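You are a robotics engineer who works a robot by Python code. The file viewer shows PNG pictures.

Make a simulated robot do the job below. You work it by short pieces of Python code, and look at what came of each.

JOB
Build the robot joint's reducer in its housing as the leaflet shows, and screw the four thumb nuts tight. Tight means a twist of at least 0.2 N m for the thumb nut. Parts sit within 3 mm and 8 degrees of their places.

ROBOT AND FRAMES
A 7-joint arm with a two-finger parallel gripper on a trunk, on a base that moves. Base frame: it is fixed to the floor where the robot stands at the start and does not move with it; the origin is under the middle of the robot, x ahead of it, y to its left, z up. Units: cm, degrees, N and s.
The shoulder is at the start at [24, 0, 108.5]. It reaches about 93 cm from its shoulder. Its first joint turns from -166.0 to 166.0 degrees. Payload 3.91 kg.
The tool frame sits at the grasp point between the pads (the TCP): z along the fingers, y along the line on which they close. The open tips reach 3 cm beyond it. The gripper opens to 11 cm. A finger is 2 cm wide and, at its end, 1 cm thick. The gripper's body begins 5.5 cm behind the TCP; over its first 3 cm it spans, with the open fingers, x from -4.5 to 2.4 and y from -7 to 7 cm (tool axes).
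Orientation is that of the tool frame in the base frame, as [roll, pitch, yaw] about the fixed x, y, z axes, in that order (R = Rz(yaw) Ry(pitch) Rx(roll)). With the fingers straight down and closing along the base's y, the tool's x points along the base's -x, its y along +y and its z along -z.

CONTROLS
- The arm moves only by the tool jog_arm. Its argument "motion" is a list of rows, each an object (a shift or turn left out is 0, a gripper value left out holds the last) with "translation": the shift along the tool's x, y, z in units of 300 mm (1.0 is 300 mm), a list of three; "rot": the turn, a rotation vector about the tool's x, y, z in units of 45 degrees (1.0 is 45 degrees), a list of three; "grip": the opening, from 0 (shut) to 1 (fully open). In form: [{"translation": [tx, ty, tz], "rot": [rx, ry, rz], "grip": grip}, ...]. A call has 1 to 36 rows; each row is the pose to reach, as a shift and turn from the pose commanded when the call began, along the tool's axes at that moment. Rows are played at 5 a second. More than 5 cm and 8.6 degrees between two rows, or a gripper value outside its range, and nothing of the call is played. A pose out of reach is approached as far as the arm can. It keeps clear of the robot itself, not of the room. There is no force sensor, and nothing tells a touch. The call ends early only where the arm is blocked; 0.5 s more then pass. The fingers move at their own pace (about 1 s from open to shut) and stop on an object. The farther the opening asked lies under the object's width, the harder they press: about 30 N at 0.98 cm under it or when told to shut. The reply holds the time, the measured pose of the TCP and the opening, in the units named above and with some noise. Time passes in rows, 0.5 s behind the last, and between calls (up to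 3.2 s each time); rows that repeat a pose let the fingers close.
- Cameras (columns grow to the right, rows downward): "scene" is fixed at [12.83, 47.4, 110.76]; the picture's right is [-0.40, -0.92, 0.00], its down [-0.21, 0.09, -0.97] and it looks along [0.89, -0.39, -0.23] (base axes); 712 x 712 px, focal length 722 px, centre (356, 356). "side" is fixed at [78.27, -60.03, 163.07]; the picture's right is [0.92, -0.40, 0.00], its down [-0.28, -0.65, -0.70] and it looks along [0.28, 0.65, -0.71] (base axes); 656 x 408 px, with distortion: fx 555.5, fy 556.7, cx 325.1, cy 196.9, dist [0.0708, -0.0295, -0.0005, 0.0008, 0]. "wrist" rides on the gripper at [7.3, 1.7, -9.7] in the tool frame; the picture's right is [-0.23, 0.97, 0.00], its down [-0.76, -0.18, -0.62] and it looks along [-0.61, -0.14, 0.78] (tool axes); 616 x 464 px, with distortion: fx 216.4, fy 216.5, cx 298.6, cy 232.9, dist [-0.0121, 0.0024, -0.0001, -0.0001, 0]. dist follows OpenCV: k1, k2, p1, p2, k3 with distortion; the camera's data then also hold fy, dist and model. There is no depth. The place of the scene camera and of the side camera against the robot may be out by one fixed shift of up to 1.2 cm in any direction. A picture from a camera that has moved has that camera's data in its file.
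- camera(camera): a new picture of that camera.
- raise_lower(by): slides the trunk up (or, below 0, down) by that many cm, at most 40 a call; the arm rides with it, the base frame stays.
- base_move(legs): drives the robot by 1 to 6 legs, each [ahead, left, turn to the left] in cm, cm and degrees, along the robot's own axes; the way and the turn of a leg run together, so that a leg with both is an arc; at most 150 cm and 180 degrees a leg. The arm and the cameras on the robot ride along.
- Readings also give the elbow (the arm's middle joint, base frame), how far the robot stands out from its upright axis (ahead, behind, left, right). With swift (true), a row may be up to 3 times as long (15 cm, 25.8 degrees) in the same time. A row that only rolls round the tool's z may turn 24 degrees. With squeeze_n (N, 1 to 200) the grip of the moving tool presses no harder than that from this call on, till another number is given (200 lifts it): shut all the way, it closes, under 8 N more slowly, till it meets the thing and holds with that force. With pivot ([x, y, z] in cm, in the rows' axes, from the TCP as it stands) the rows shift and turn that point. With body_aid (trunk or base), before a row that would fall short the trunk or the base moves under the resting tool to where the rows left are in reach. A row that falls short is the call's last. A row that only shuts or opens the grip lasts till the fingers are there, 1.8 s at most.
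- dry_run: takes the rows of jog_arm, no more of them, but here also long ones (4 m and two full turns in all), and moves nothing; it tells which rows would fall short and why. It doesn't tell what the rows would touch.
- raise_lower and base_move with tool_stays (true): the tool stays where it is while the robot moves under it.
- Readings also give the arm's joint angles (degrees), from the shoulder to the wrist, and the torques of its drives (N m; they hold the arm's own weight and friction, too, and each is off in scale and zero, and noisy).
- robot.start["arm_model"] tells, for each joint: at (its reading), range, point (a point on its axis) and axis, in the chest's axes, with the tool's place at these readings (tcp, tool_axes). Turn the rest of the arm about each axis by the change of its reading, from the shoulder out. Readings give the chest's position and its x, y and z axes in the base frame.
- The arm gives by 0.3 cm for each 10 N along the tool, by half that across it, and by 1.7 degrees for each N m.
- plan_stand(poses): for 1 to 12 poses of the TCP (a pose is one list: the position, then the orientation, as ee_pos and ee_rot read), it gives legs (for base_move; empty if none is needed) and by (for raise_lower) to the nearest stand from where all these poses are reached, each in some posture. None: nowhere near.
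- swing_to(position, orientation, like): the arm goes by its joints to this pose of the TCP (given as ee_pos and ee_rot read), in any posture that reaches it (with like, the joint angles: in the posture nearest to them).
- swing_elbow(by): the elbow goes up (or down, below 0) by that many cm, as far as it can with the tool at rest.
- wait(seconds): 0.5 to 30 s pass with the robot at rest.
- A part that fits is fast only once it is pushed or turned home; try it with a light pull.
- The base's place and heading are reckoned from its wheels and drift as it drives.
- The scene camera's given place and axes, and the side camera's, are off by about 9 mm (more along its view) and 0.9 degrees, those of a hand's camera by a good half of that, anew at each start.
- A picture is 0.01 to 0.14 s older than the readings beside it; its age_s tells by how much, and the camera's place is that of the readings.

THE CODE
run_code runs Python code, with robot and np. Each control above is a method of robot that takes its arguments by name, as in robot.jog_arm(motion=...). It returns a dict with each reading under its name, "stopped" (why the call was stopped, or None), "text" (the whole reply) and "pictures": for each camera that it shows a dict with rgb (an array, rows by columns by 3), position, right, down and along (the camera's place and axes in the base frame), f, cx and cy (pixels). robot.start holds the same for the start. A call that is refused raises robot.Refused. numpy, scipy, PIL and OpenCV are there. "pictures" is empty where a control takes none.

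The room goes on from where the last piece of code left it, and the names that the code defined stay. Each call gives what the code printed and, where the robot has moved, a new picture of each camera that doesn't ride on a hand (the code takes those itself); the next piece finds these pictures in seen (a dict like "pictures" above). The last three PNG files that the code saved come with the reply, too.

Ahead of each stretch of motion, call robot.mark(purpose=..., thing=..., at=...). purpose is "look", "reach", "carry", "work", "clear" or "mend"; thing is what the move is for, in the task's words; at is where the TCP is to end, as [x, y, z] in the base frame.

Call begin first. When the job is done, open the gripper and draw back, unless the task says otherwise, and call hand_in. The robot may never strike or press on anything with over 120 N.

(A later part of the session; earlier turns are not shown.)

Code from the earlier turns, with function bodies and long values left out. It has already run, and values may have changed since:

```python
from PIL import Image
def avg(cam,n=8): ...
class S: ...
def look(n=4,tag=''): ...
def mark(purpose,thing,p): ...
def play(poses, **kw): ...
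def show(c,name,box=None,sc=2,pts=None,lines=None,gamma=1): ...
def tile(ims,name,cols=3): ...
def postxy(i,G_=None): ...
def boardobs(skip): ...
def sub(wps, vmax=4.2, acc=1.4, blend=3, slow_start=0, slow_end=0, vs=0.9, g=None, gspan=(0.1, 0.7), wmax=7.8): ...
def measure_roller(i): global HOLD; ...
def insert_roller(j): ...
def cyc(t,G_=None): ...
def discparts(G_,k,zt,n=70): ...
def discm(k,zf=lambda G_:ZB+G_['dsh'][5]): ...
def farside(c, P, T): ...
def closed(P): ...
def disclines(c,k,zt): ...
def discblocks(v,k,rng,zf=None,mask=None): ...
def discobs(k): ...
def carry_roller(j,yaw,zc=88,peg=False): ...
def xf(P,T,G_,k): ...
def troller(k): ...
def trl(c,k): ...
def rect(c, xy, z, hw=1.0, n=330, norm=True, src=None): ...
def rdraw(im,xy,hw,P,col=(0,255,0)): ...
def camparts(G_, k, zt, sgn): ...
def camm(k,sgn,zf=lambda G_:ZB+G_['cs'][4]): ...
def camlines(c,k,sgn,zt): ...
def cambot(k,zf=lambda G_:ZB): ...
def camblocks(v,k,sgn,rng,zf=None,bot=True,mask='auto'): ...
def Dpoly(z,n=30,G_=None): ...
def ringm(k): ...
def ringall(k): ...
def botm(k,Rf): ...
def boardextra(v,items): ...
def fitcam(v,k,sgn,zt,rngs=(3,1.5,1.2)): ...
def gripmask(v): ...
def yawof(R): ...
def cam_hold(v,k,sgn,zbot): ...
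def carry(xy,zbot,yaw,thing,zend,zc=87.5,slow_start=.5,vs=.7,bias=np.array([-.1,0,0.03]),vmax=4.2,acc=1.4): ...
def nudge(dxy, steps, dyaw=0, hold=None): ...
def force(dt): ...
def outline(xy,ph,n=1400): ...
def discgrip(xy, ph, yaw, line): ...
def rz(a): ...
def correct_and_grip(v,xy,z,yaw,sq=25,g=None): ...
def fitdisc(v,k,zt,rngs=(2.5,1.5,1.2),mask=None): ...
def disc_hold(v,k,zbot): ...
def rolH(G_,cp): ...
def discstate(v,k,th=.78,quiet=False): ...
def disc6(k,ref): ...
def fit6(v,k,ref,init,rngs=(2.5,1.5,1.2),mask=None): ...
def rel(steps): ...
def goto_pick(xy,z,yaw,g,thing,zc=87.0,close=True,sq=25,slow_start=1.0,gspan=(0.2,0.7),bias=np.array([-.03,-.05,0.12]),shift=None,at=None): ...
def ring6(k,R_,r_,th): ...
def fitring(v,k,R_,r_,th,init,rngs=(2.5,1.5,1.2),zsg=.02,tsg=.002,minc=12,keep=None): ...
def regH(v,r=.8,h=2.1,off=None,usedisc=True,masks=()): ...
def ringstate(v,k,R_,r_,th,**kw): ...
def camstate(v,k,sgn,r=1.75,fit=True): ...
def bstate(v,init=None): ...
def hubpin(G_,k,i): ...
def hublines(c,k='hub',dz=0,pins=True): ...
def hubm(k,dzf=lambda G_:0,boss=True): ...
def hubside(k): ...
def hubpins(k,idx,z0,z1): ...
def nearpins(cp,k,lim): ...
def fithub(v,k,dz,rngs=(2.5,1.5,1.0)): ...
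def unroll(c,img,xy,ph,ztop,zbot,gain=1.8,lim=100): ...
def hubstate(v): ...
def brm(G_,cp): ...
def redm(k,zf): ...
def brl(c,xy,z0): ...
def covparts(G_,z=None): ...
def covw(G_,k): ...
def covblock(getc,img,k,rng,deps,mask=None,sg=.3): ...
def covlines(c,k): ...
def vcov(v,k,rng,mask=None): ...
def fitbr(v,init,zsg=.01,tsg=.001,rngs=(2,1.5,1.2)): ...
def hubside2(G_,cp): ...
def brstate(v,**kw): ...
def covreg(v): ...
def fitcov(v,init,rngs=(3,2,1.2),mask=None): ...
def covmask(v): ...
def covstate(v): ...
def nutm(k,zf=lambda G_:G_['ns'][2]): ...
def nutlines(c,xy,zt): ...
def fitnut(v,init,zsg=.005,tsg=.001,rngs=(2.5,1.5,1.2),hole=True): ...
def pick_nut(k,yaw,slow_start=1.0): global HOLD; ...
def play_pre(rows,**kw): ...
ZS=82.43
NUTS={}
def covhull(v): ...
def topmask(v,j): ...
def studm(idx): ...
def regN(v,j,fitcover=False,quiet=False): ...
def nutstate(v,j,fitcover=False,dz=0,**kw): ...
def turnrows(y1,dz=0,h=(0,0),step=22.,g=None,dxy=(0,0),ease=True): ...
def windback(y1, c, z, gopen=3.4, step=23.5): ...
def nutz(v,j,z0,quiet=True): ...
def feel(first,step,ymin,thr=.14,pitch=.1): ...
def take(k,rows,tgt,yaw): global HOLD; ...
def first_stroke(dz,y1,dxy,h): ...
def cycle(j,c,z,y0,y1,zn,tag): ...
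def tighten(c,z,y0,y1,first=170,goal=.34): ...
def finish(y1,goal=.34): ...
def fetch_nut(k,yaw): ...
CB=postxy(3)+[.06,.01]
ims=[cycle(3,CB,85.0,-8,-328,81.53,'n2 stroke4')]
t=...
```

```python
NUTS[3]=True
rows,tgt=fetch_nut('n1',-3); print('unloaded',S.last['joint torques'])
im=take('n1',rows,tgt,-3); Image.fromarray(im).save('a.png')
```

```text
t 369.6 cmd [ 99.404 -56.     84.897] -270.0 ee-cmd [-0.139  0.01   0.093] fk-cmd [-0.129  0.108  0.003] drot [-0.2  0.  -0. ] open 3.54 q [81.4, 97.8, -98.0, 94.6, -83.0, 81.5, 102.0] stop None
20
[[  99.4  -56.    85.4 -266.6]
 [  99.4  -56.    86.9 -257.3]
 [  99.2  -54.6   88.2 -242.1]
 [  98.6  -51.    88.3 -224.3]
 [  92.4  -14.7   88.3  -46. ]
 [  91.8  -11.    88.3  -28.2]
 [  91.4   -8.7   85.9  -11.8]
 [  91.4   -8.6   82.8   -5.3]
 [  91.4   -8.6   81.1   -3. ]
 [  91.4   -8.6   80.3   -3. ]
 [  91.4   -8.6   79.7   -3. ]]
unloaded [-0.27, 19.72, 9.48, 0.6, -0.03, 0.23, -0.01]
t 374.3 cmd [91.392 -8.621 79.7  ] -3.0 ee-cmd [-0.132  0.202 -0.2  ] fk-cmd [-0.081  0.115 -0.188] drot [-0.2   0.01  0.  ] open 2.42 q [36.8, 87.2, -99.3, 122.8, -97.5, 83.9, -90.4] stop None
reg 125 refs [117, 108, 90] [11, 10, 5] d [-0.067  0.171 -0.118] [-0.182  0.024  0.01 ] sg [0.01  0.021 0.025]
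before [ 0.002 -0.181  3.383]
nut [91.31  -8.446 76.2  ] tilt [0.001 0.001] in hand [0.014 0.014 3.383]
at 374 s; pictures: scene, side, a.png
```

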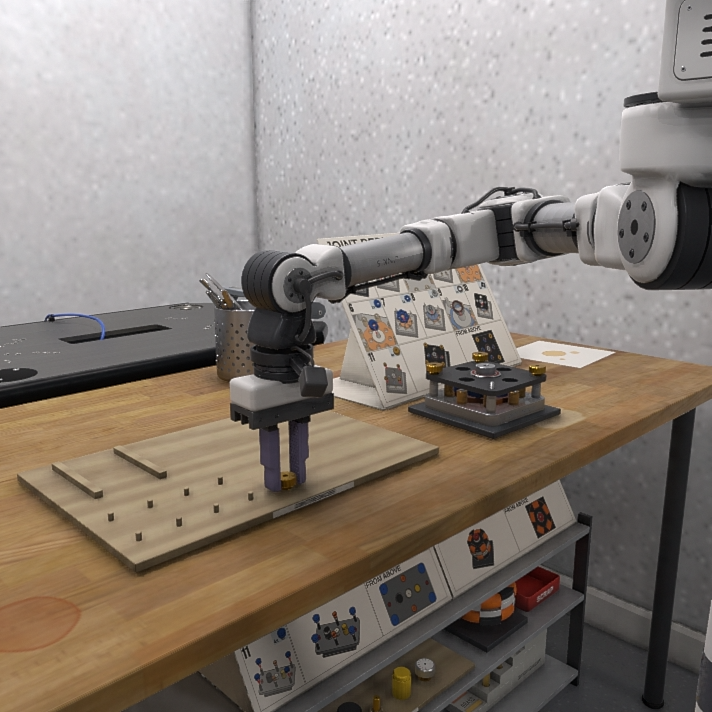

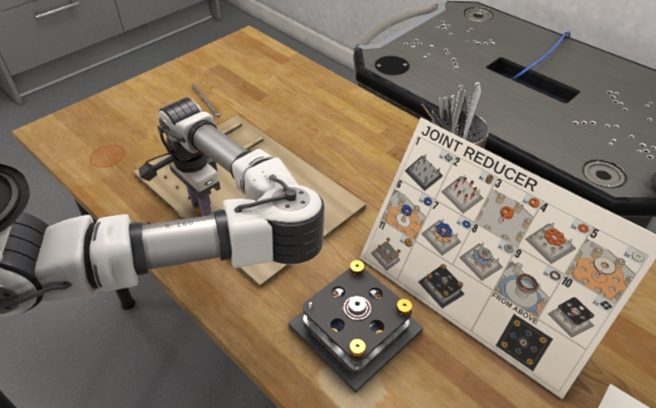

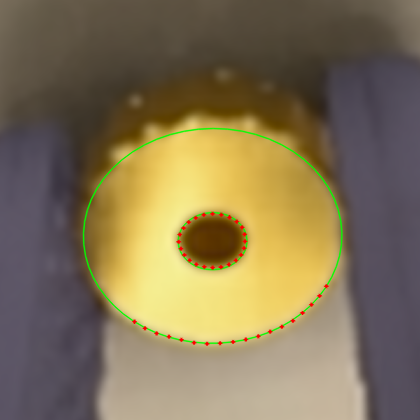

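```python
carry(postxy(1),ZS+.3,13,'thumb nut',81.5,zc=87.8,slow_start=.8,bias=np.array([-.12,0.0,.02]))
v=look(6,'n1 hover'); im=nutstate(v,1); Image.fromarray(im).save('a.png')
Image.fromarray(v['rgb']).resize((1232,928),Image.LANCZOS).save('b.png')
```

```text
t 377.8 cmd [ 88.706 -44.373  86.093] 13.0 ee-cmd [ 0.006  0.016 -0.073] fk-cmd [-0.109  0.013  0.103] drot [ 0.41 -0.01 -0.2 ] open 2.42 q [92.8, 89.0, -90.5, 126.1, -90.9, 89.9, -159.5] stop None
reg 126 refs [115, 112, 113] [47, 48, 48] d [ 0.002 -0.002 -0.012] [ 0.326 -0.102 -0.199] sg [0.003 0.004 0.003]
nut [ 88.71  -44.356  82.698] tilt [ 0.002 -0.001] in hand [0.004 0.001 3.383]
off stud [0.142 0.007] tool [ 0.139 -0.013]
at 378 s; pictures: scene, side, a.png, b.png
```

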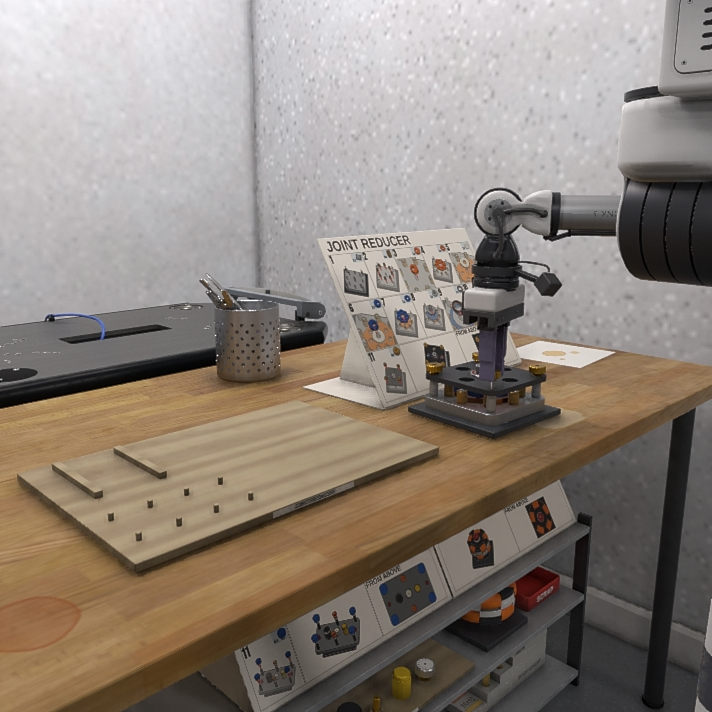

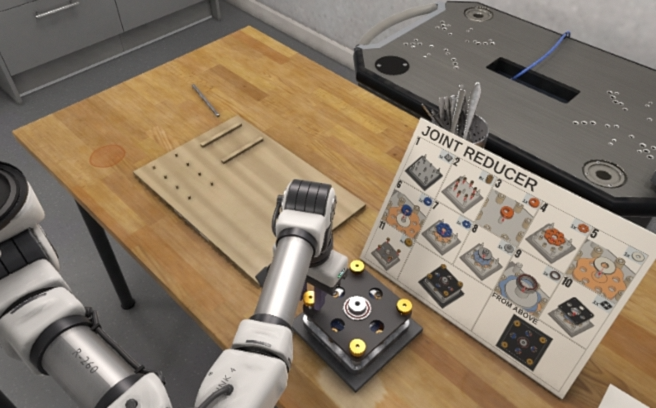

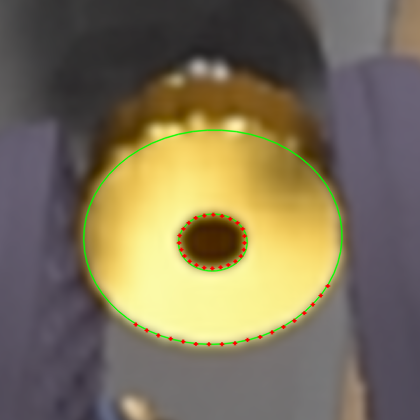

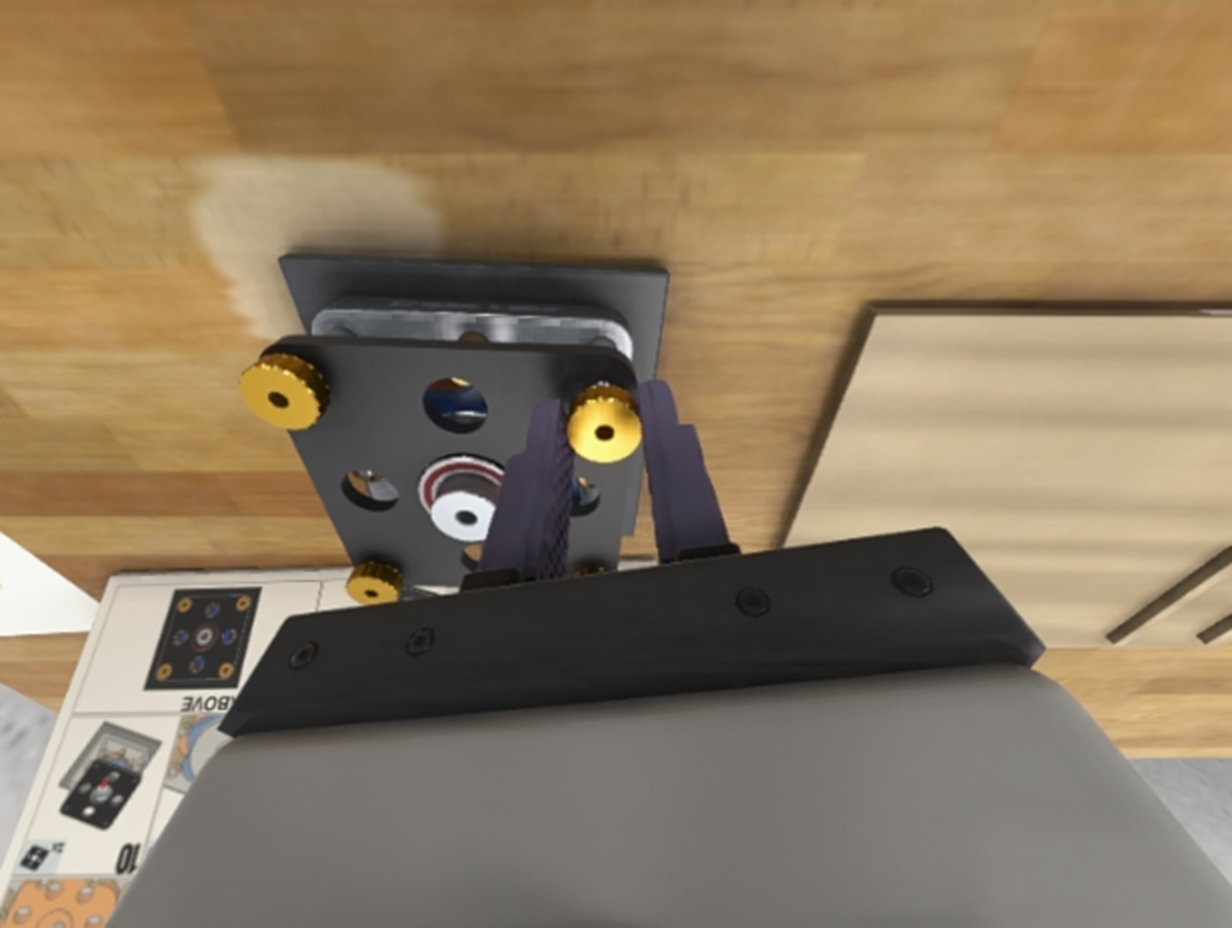

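```python
TQ0=np.array(S.last['joint torques'])
dt=nudge(np.array([-.10,0.0]),[0.04,0.24,0.46])
v=look(6,'n1 on stud'); im=nutstate(v,1); Image.fromarray(im).save('a.png')
```

```text
t 378.5 cmd [ 88.606 -44.373  85.633] 13.0 ee-cmd [ 0.121 -0.     0.147] fk-cmd [-0.13   0.011  0.236] drot [ 0.14 -0.17 -0.3 ] open 2.42 q [92.9, 88.9, -91.0, 126.3, -91.4, 89.7, -159.4] stop None
dtorque [-0.39 -0.96 -1.08  0.51  0.31 -0.22 -0.01] force [ 0.1 -1.6  3.1]
reg 127 refs [126, 115, 112] [51, 46, 47] d [-0.002  0.049  0.153] [ 0.262 -0.072 -0.224] sg [0.003 0.003 0.002]
nut [ 88.604 -44.307  82.403] tilt [ 0.002 -0.001] in hand [0.003 0.002 3.383]
off stud [0.035 0.056] tool [0.035 0.039]
at 379 s; pictures: scene, side, a.png
```

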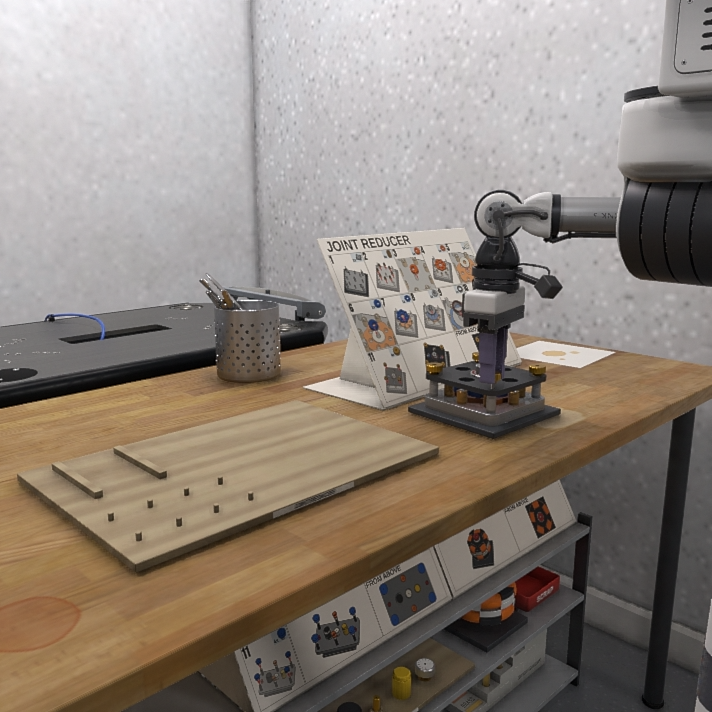

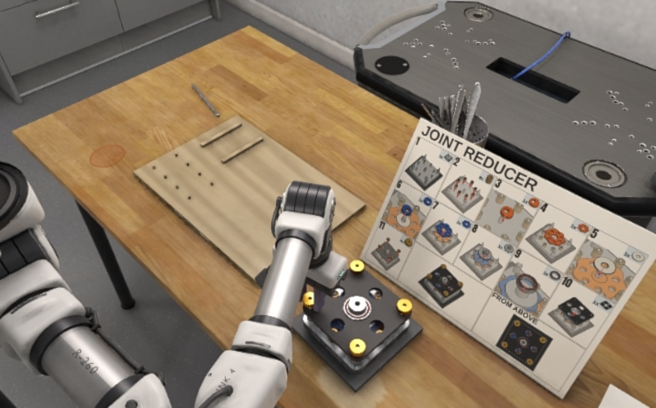

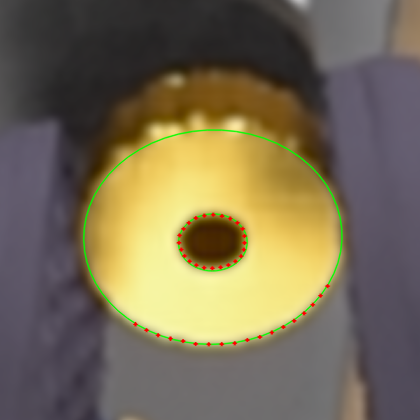

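```python
f=rel([(-.05,-.07,.08),(-.05,-.07,0)])
v=look(6,'n1 on stud 2'); im=nutstate(v,1); Image.fromarray(im).save('a.png')
```

```text
t 379.4 cmd [ 88.556 -44.443  85.633] 13.0 ee-cmd [ 0.155 -0.053 -0.113] fk-cmd [-0.116 -0.094 -0.029] drot [ 0.12 -0.08 -0.2 ] open 2.42 q [93.1, 88.7, -91.3, 126.1, -91.6, 89.6, -159.7] stop None
force [ 0.7  0.2 -1.5]
reg 128 refs [127, 126, 115] [50, 50, 46] d [ 0.068  0.011 -0.108] [ 0.277 -0.071 -0.21 ] sg [0.002 0.003 0.002]
nut [ 88.624 -44.415  82.142] tilt [ 0.002 -0.001] in hand [0.003 0.002 3.383]
off stud [ 0.055 -0.052] tool [ 0.055 -0.07 ]
at 379 s; pictures: scene, side, a.png
```

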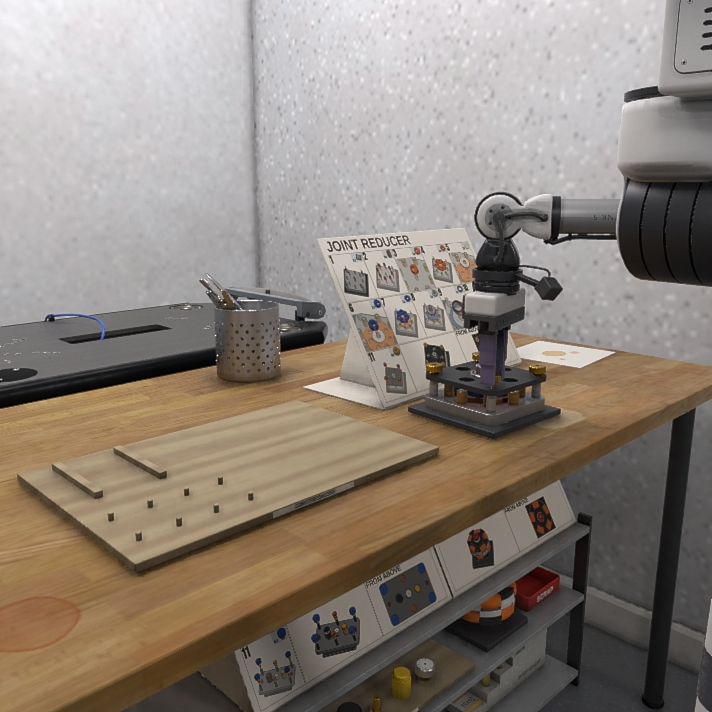

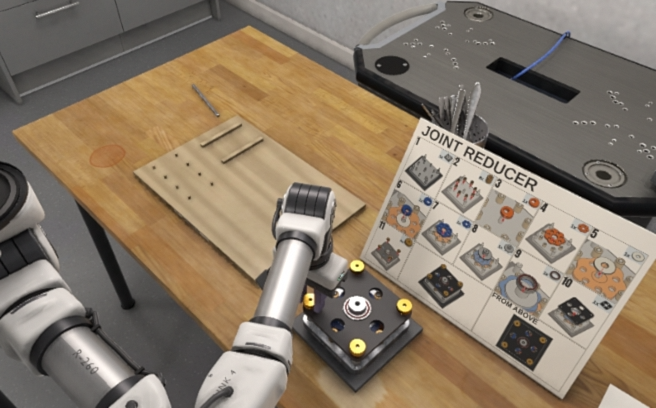

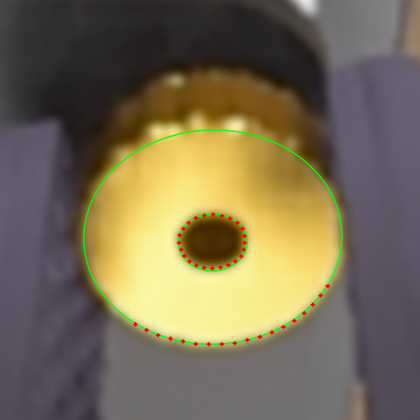

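```python
mark('work','thumb nut',np.r_[postxy(1),84.9])
first_stroke(-.39,-307,(.02,0.06),(0,0))
v=look(6,'n1 stroke1'); im=nutz(v,1,81.85); im2=nutstate(v,1); tile([im,im2],'a.png',2)
```

```text
t 383.1 cmd [ 88.576 -44.383  85.153] -307.0 ee-cmd [ 0.014 -0.065  0.067] fk-cmd [-0.092 -0.134  0.149] drot [ 0.1 -0.2 -0.3] open 2.42 q [93.1, 79.5, -87.2, 126.3, -97.0, 98.1, 159.7] stop None
[0.9, 15.11, 7.28, 3.35, 0.51, 1.0, 0.11] [74.85, -35.93, 101.02]
nut z 81.801 off [ 0.003 -0.003] tool [ 0.008 -0.029 85.199] in hand [-0.003  0.033  3.399] yaw 53.42
reg 129 refs [115, 113, 114] [22, 23, 23] d [ 0.004 -0.01   0.047] [ 0.058 -0.315  0.432] sg [0.006 0.005 0.003]
nut [ 88.582 -44.388  81.817] tilt [0.    0.001] in hand [0.009 0.014 3.383]
off stud [ 0.013 -0.025] tool [ 0.011 -0.03 ]
at 383 s; pictures: scene, side, a.png
```

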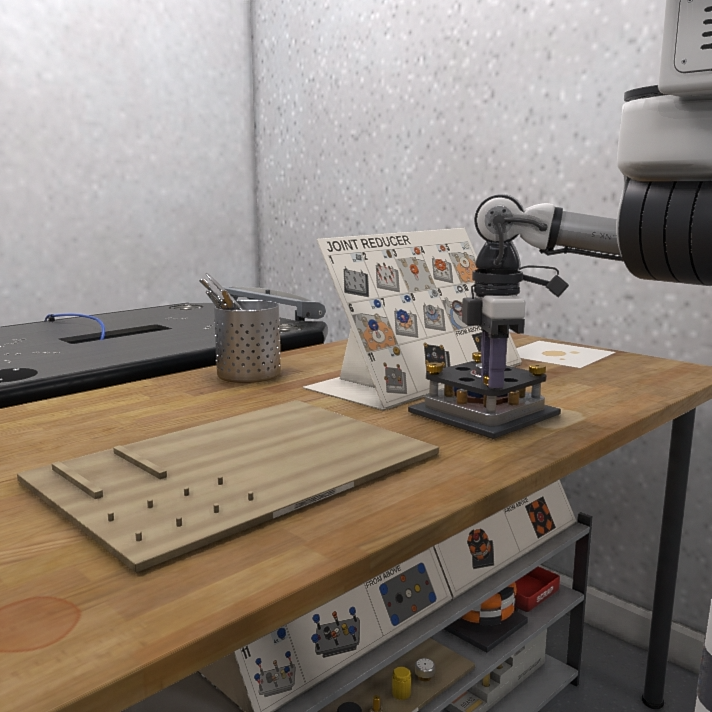

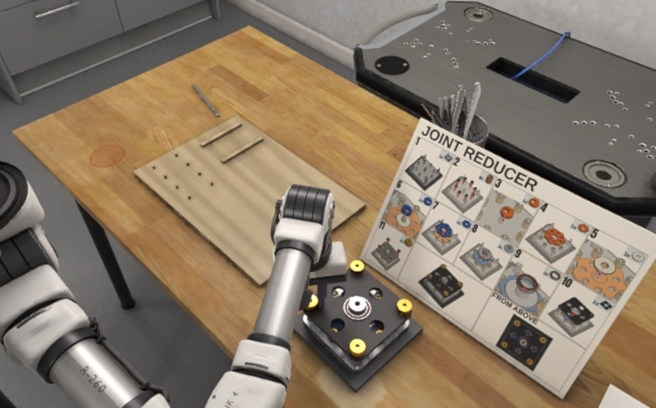

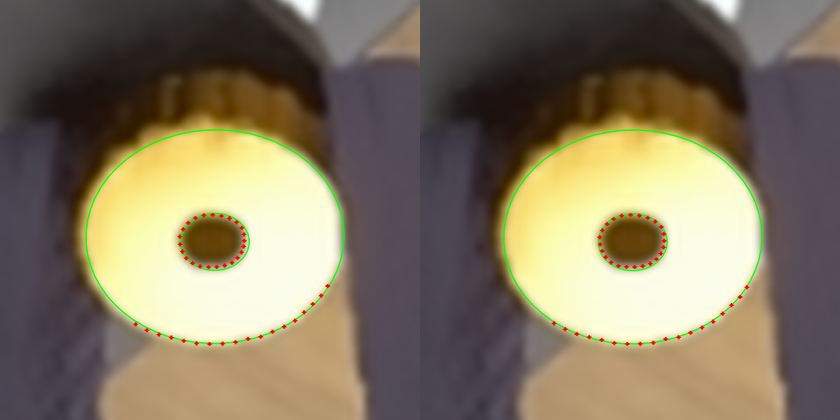

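```python
CD=postxy(1)+[.01,0.0]
ims=[cycle(1,CD,85.19,13,-307,81.72,'n1 stroke2')]; print(S.last['elbow'])
assert S.last['joint torques'][6]<.16 and S.last['elbow'][2]>97
ims.append(cycle(1,CD,85.10,13,-307,81.63,'n1 stroke3')); tile(ims,'a.png',2); print(S.last['elbow'])
```

```text
t 391.2 cmd [ 88.579 -44.363  85.101] -307.0 ee-cmd [ 0.138 -0.061 -0.001] fk-cmd [ 0.02  -0.136  0.036] drot [-0.3  0.1 -0.1] open 2.41 q [92.6, 96.2, -94.0, 126.3, -87.5, 83.2, 160.5] stop None
[-0.36, 15.56, 7.98, 2.74, 0.76, 0.47, 0.09]
nut z 81.714 off [ 0.003 -0.003] tool [ 0.023 -0.019 85.134] in hand [-0.011  0.03   3.42 ] yaw 53.24
[75.38, -36.26, 109.86]
t 399.2 cmd [ 88.579 -44.363  85.011] -307.0 ee-cmd [ 0.029 -0.093 -0.051] fk-cmd [ 0.056 -0.172  0.029] drot [-0.32 -0.26 -0.1 ] open 2.44 q [92.7, 95.6, -94.6, 126.4, -88.5, 83.0, 160.4] stop None
[-1.13, 14.12, 8.19, 2.72, 0.63, -0.2, 0.01]
nut z 81.612 off [ 0.002 -0.002] tool [-0.03  -0.079 85.051] in hand [-0.093  0.029  3.439] yaw 54.14
[74.95, -36.32, 109.91]
at 399 s; pictures: scene, side, a.png
```

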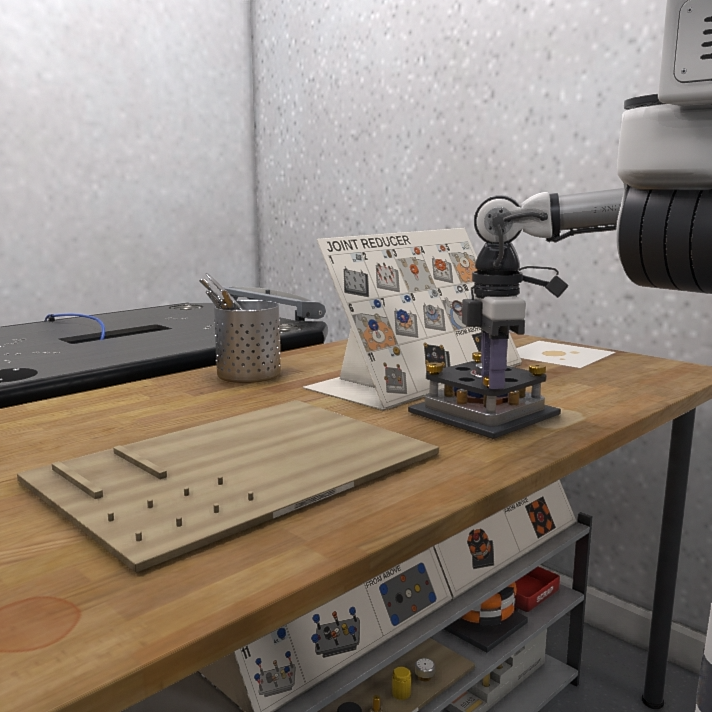

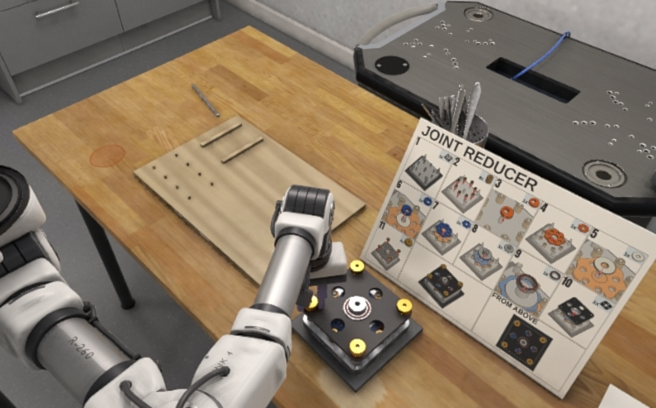

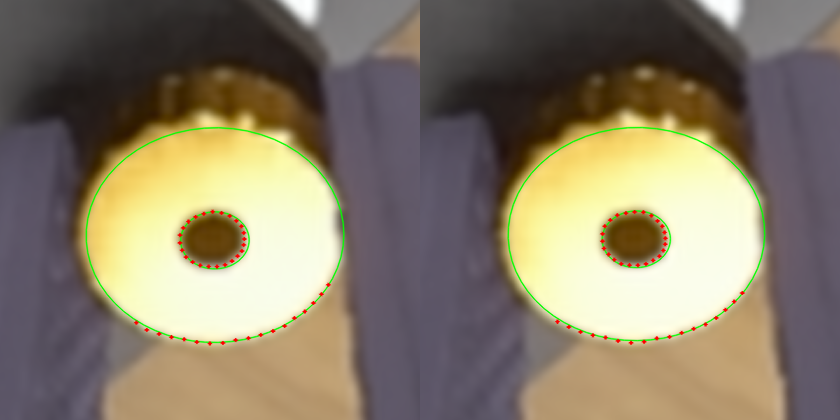

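```python
CD=postxy(1)+[.02,0.02]
ims=[cycle(1,CD,85.0,13,-307,81.53,'n1 stroke4')]
t=S.last['joint torques'][6]
if t<.33:
    t=tighten(CD,84.95,13,-307,first=185 if t<.13 else 47,goal=.36)
    v=look(6,'n1 stroke5'); ims.append(nutz(v,1,81.5))
tile(ims,'a.png',2)
```

```text
t 407.2 cmd [ 88.589 -44.343  84.911] -307.0 ee-cmd [ 0.063 -0.055  0.039] fk-cmd [ 0.087 -0.094 -0.099] drot [-0.2 -0.1 -0.4] open 2.45 q [92.7, 95.2, -95.0, 126.4, -89.1, 82.9, 160.8] stop None
[-1.1, 14.1, 8.49, 3.86, 1.06, -0.12, 0.01]
nut z 81.527 off [ 0.002 -0.002] tool [-0.034 -0.076 84.924] in hand [-0.097  0.027  3.396] yaw 54.06
t 414.1 cmd [ 88.589 -44.343  84.899] -172.0 ee-cmd [ 0.082 -0.116 -0.079] fk-cmd [ 0.186  0.036 -0.085] drot [-0.14 -0.42  0.2 ] open 2.39 q [92.8, 93.4, -94.1, 126.5, -90.1, 84.4, 25.3] stop None
   yaw -172.0 tq7 0.21 open 2.39
t 415.4 cmd [ 88.589 -44.343  84.88 ] -238.7 ee-cmd [ 0.065 -0.024 -0.07 ] fk-cmd [ 0.108  0.003 -0.113] drot [-0.03 -0.14  0.87] open 2.41 q [92.8, 94.4, -94.7, 126.4, -89.4, 83.4, 91.2] stop None
   yaw -238.66666666666666 tq7 0.38 open 2.41
nut z 81.489 off [-0.  0.] tool [-0.016  0.009 84.889] in hand [0.003 0.007 3.4  ] yaw 122.91
at 415 s; pictures: scene, side, a.png
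```

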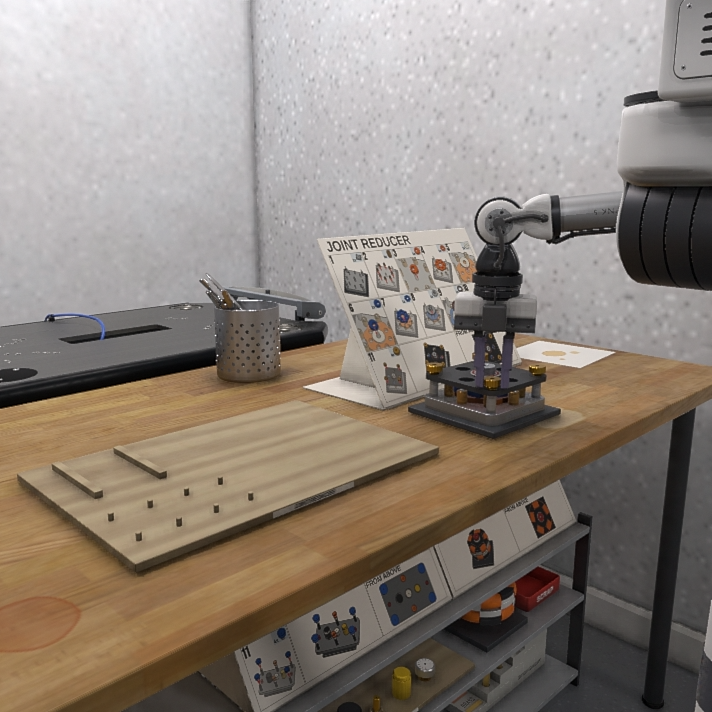

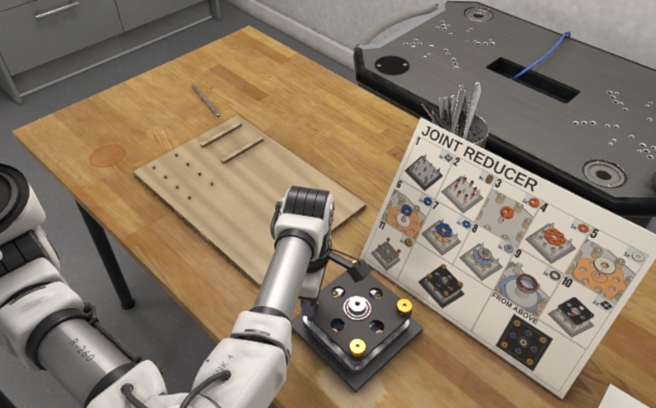

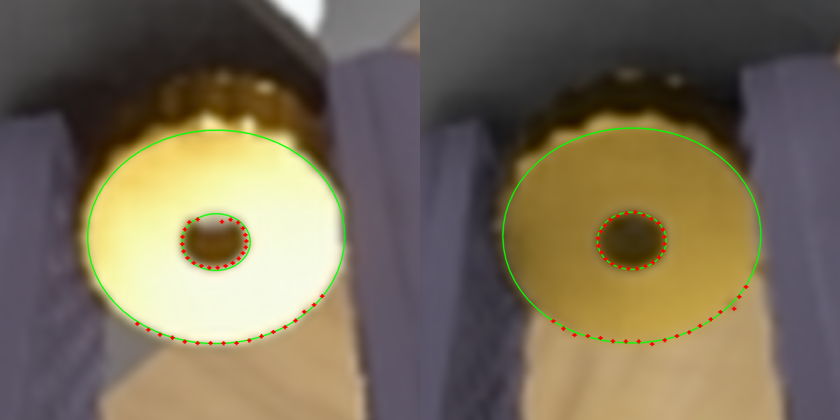

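```python
NUTS[1]=True
end=S.p+np.array([-4,3,15.]); mark('clear','thumb nut',end)
p0=S.p.copy(); pre=[(p0,S.yaw,4.0)]; S.g=4.0
rows=sub([(p0+[0,0,5],S.yaw),(end,S.yaw)],blend=[1.8],g=8.0,gspan=(.3,.9))
play(pre+rows); print(S.last['joint torques'])
v=look(8,'final'); Image.fromarray(v['rgb']).resize((1232,928),Image.LANCZOS).save('a.png')
sc=avg('scene',10); sd=avg('side',10)
print(type(sc))
```

```text
t 417.7 cmd [ 84.589 -41.343  99.88 ] -238.7 ee-cmd [ 0.098 -0.073  0.11 ] fk-cmd [ 0.234  0.031 -0.079] drot [ 0.1  -0.17  0.07] open 7.96 q [97.4, 104.3, -72.3, 130.5, -67.7, 93.5, 94.6] stop None
[-0.49, 14.14, 7.66, -1.1, 0.0, 0.25, 0.02]
<class 'dict'>
at 418 s; pictures: scene, side, a.png
```

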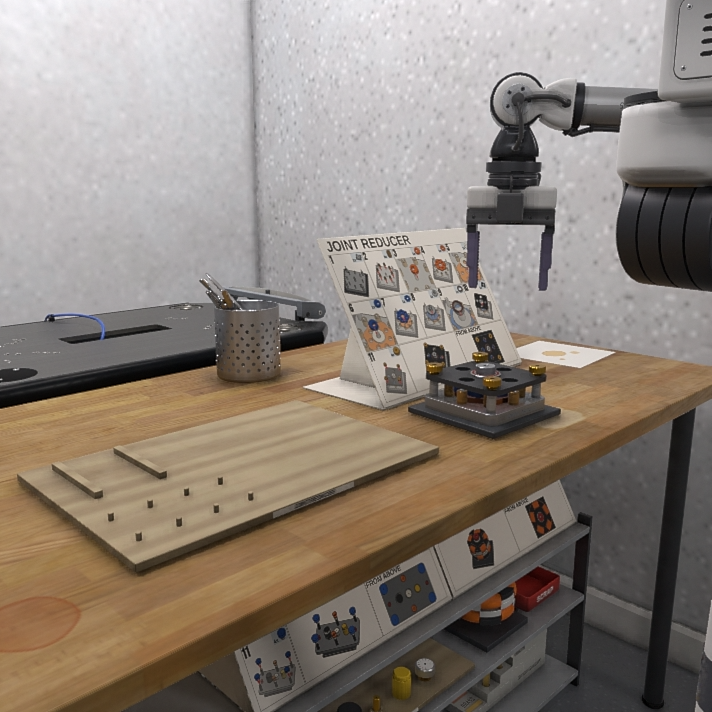

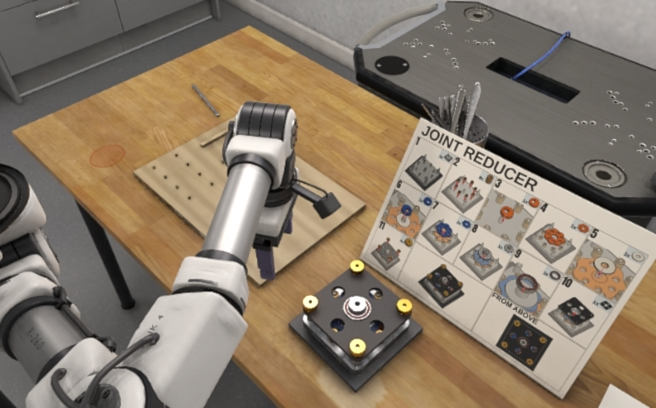

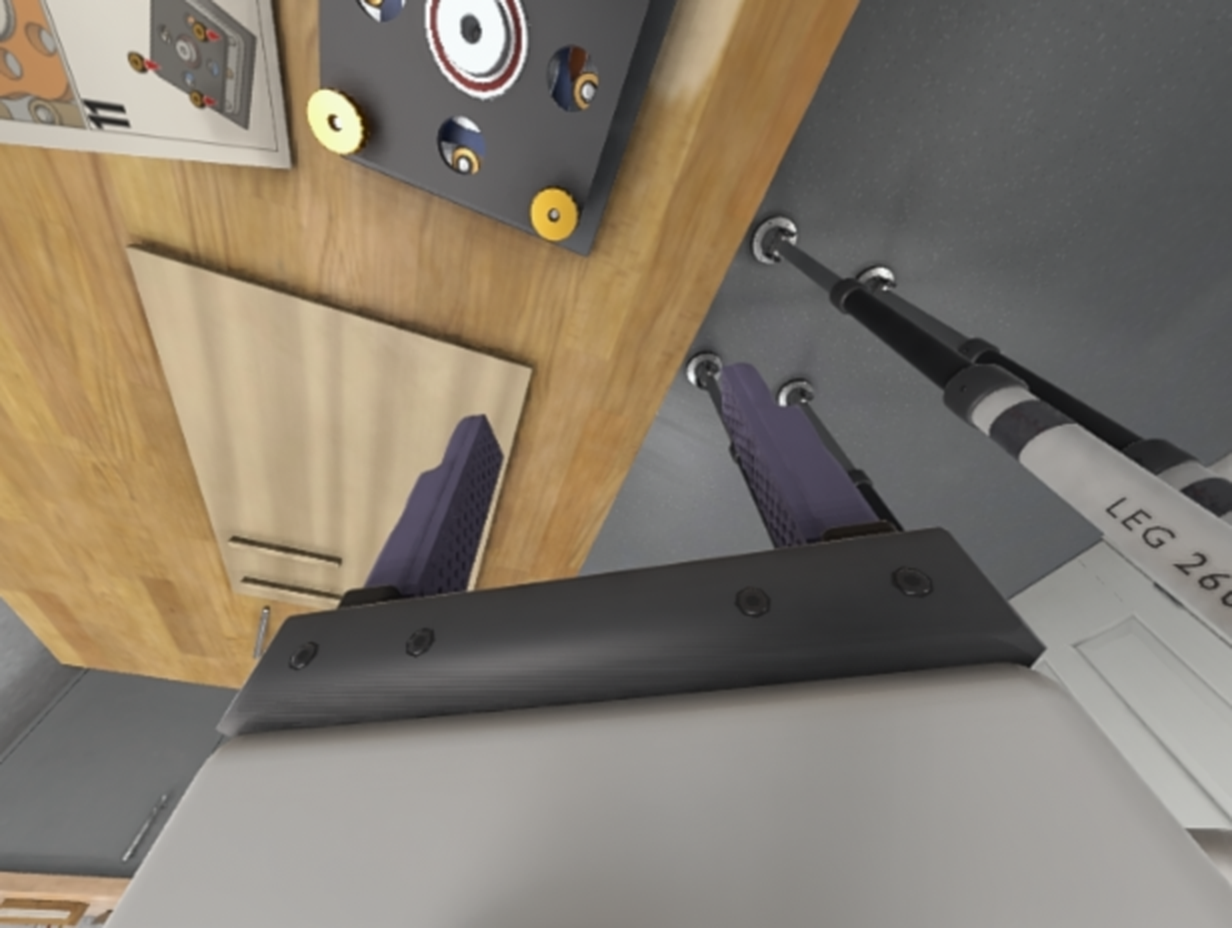

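```python
a=show(sc,'a.png',(400,335,570,445),7,gamma=.75)
b=show(sd,'b.png',(280,240,570,400),4,gamma=.8)
```

```text
at 418 s; pictures: a.png, b.png
```

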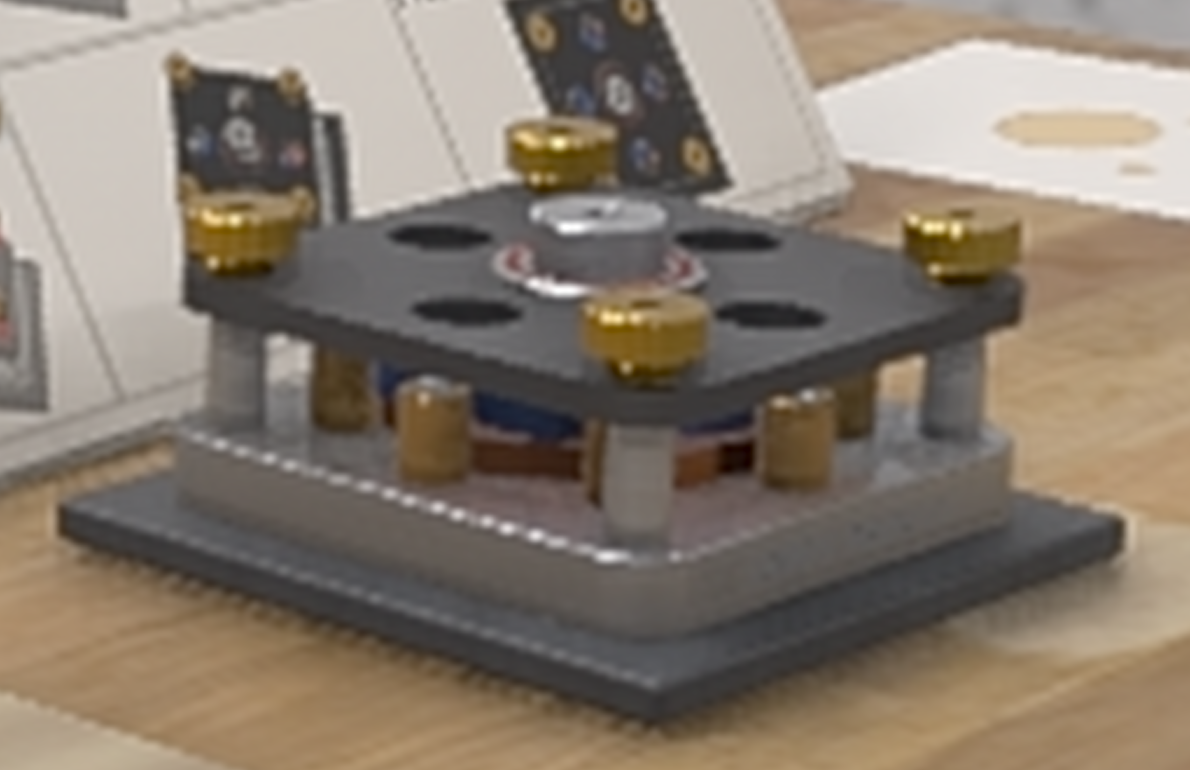

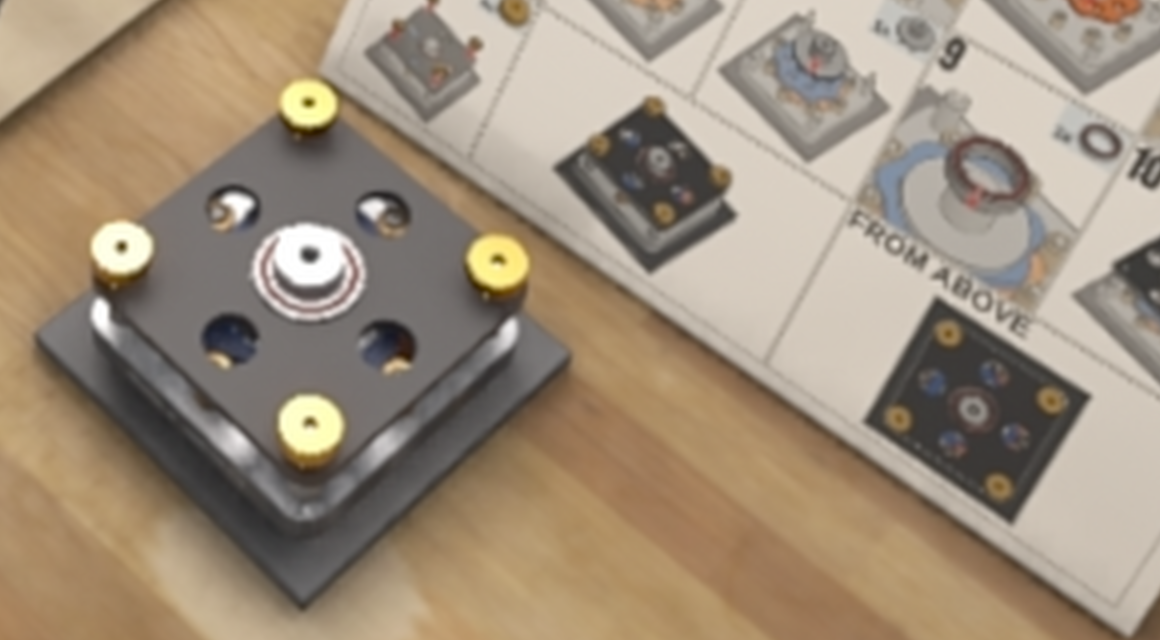

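Request:
hand_in()

```text
Handed in.
```

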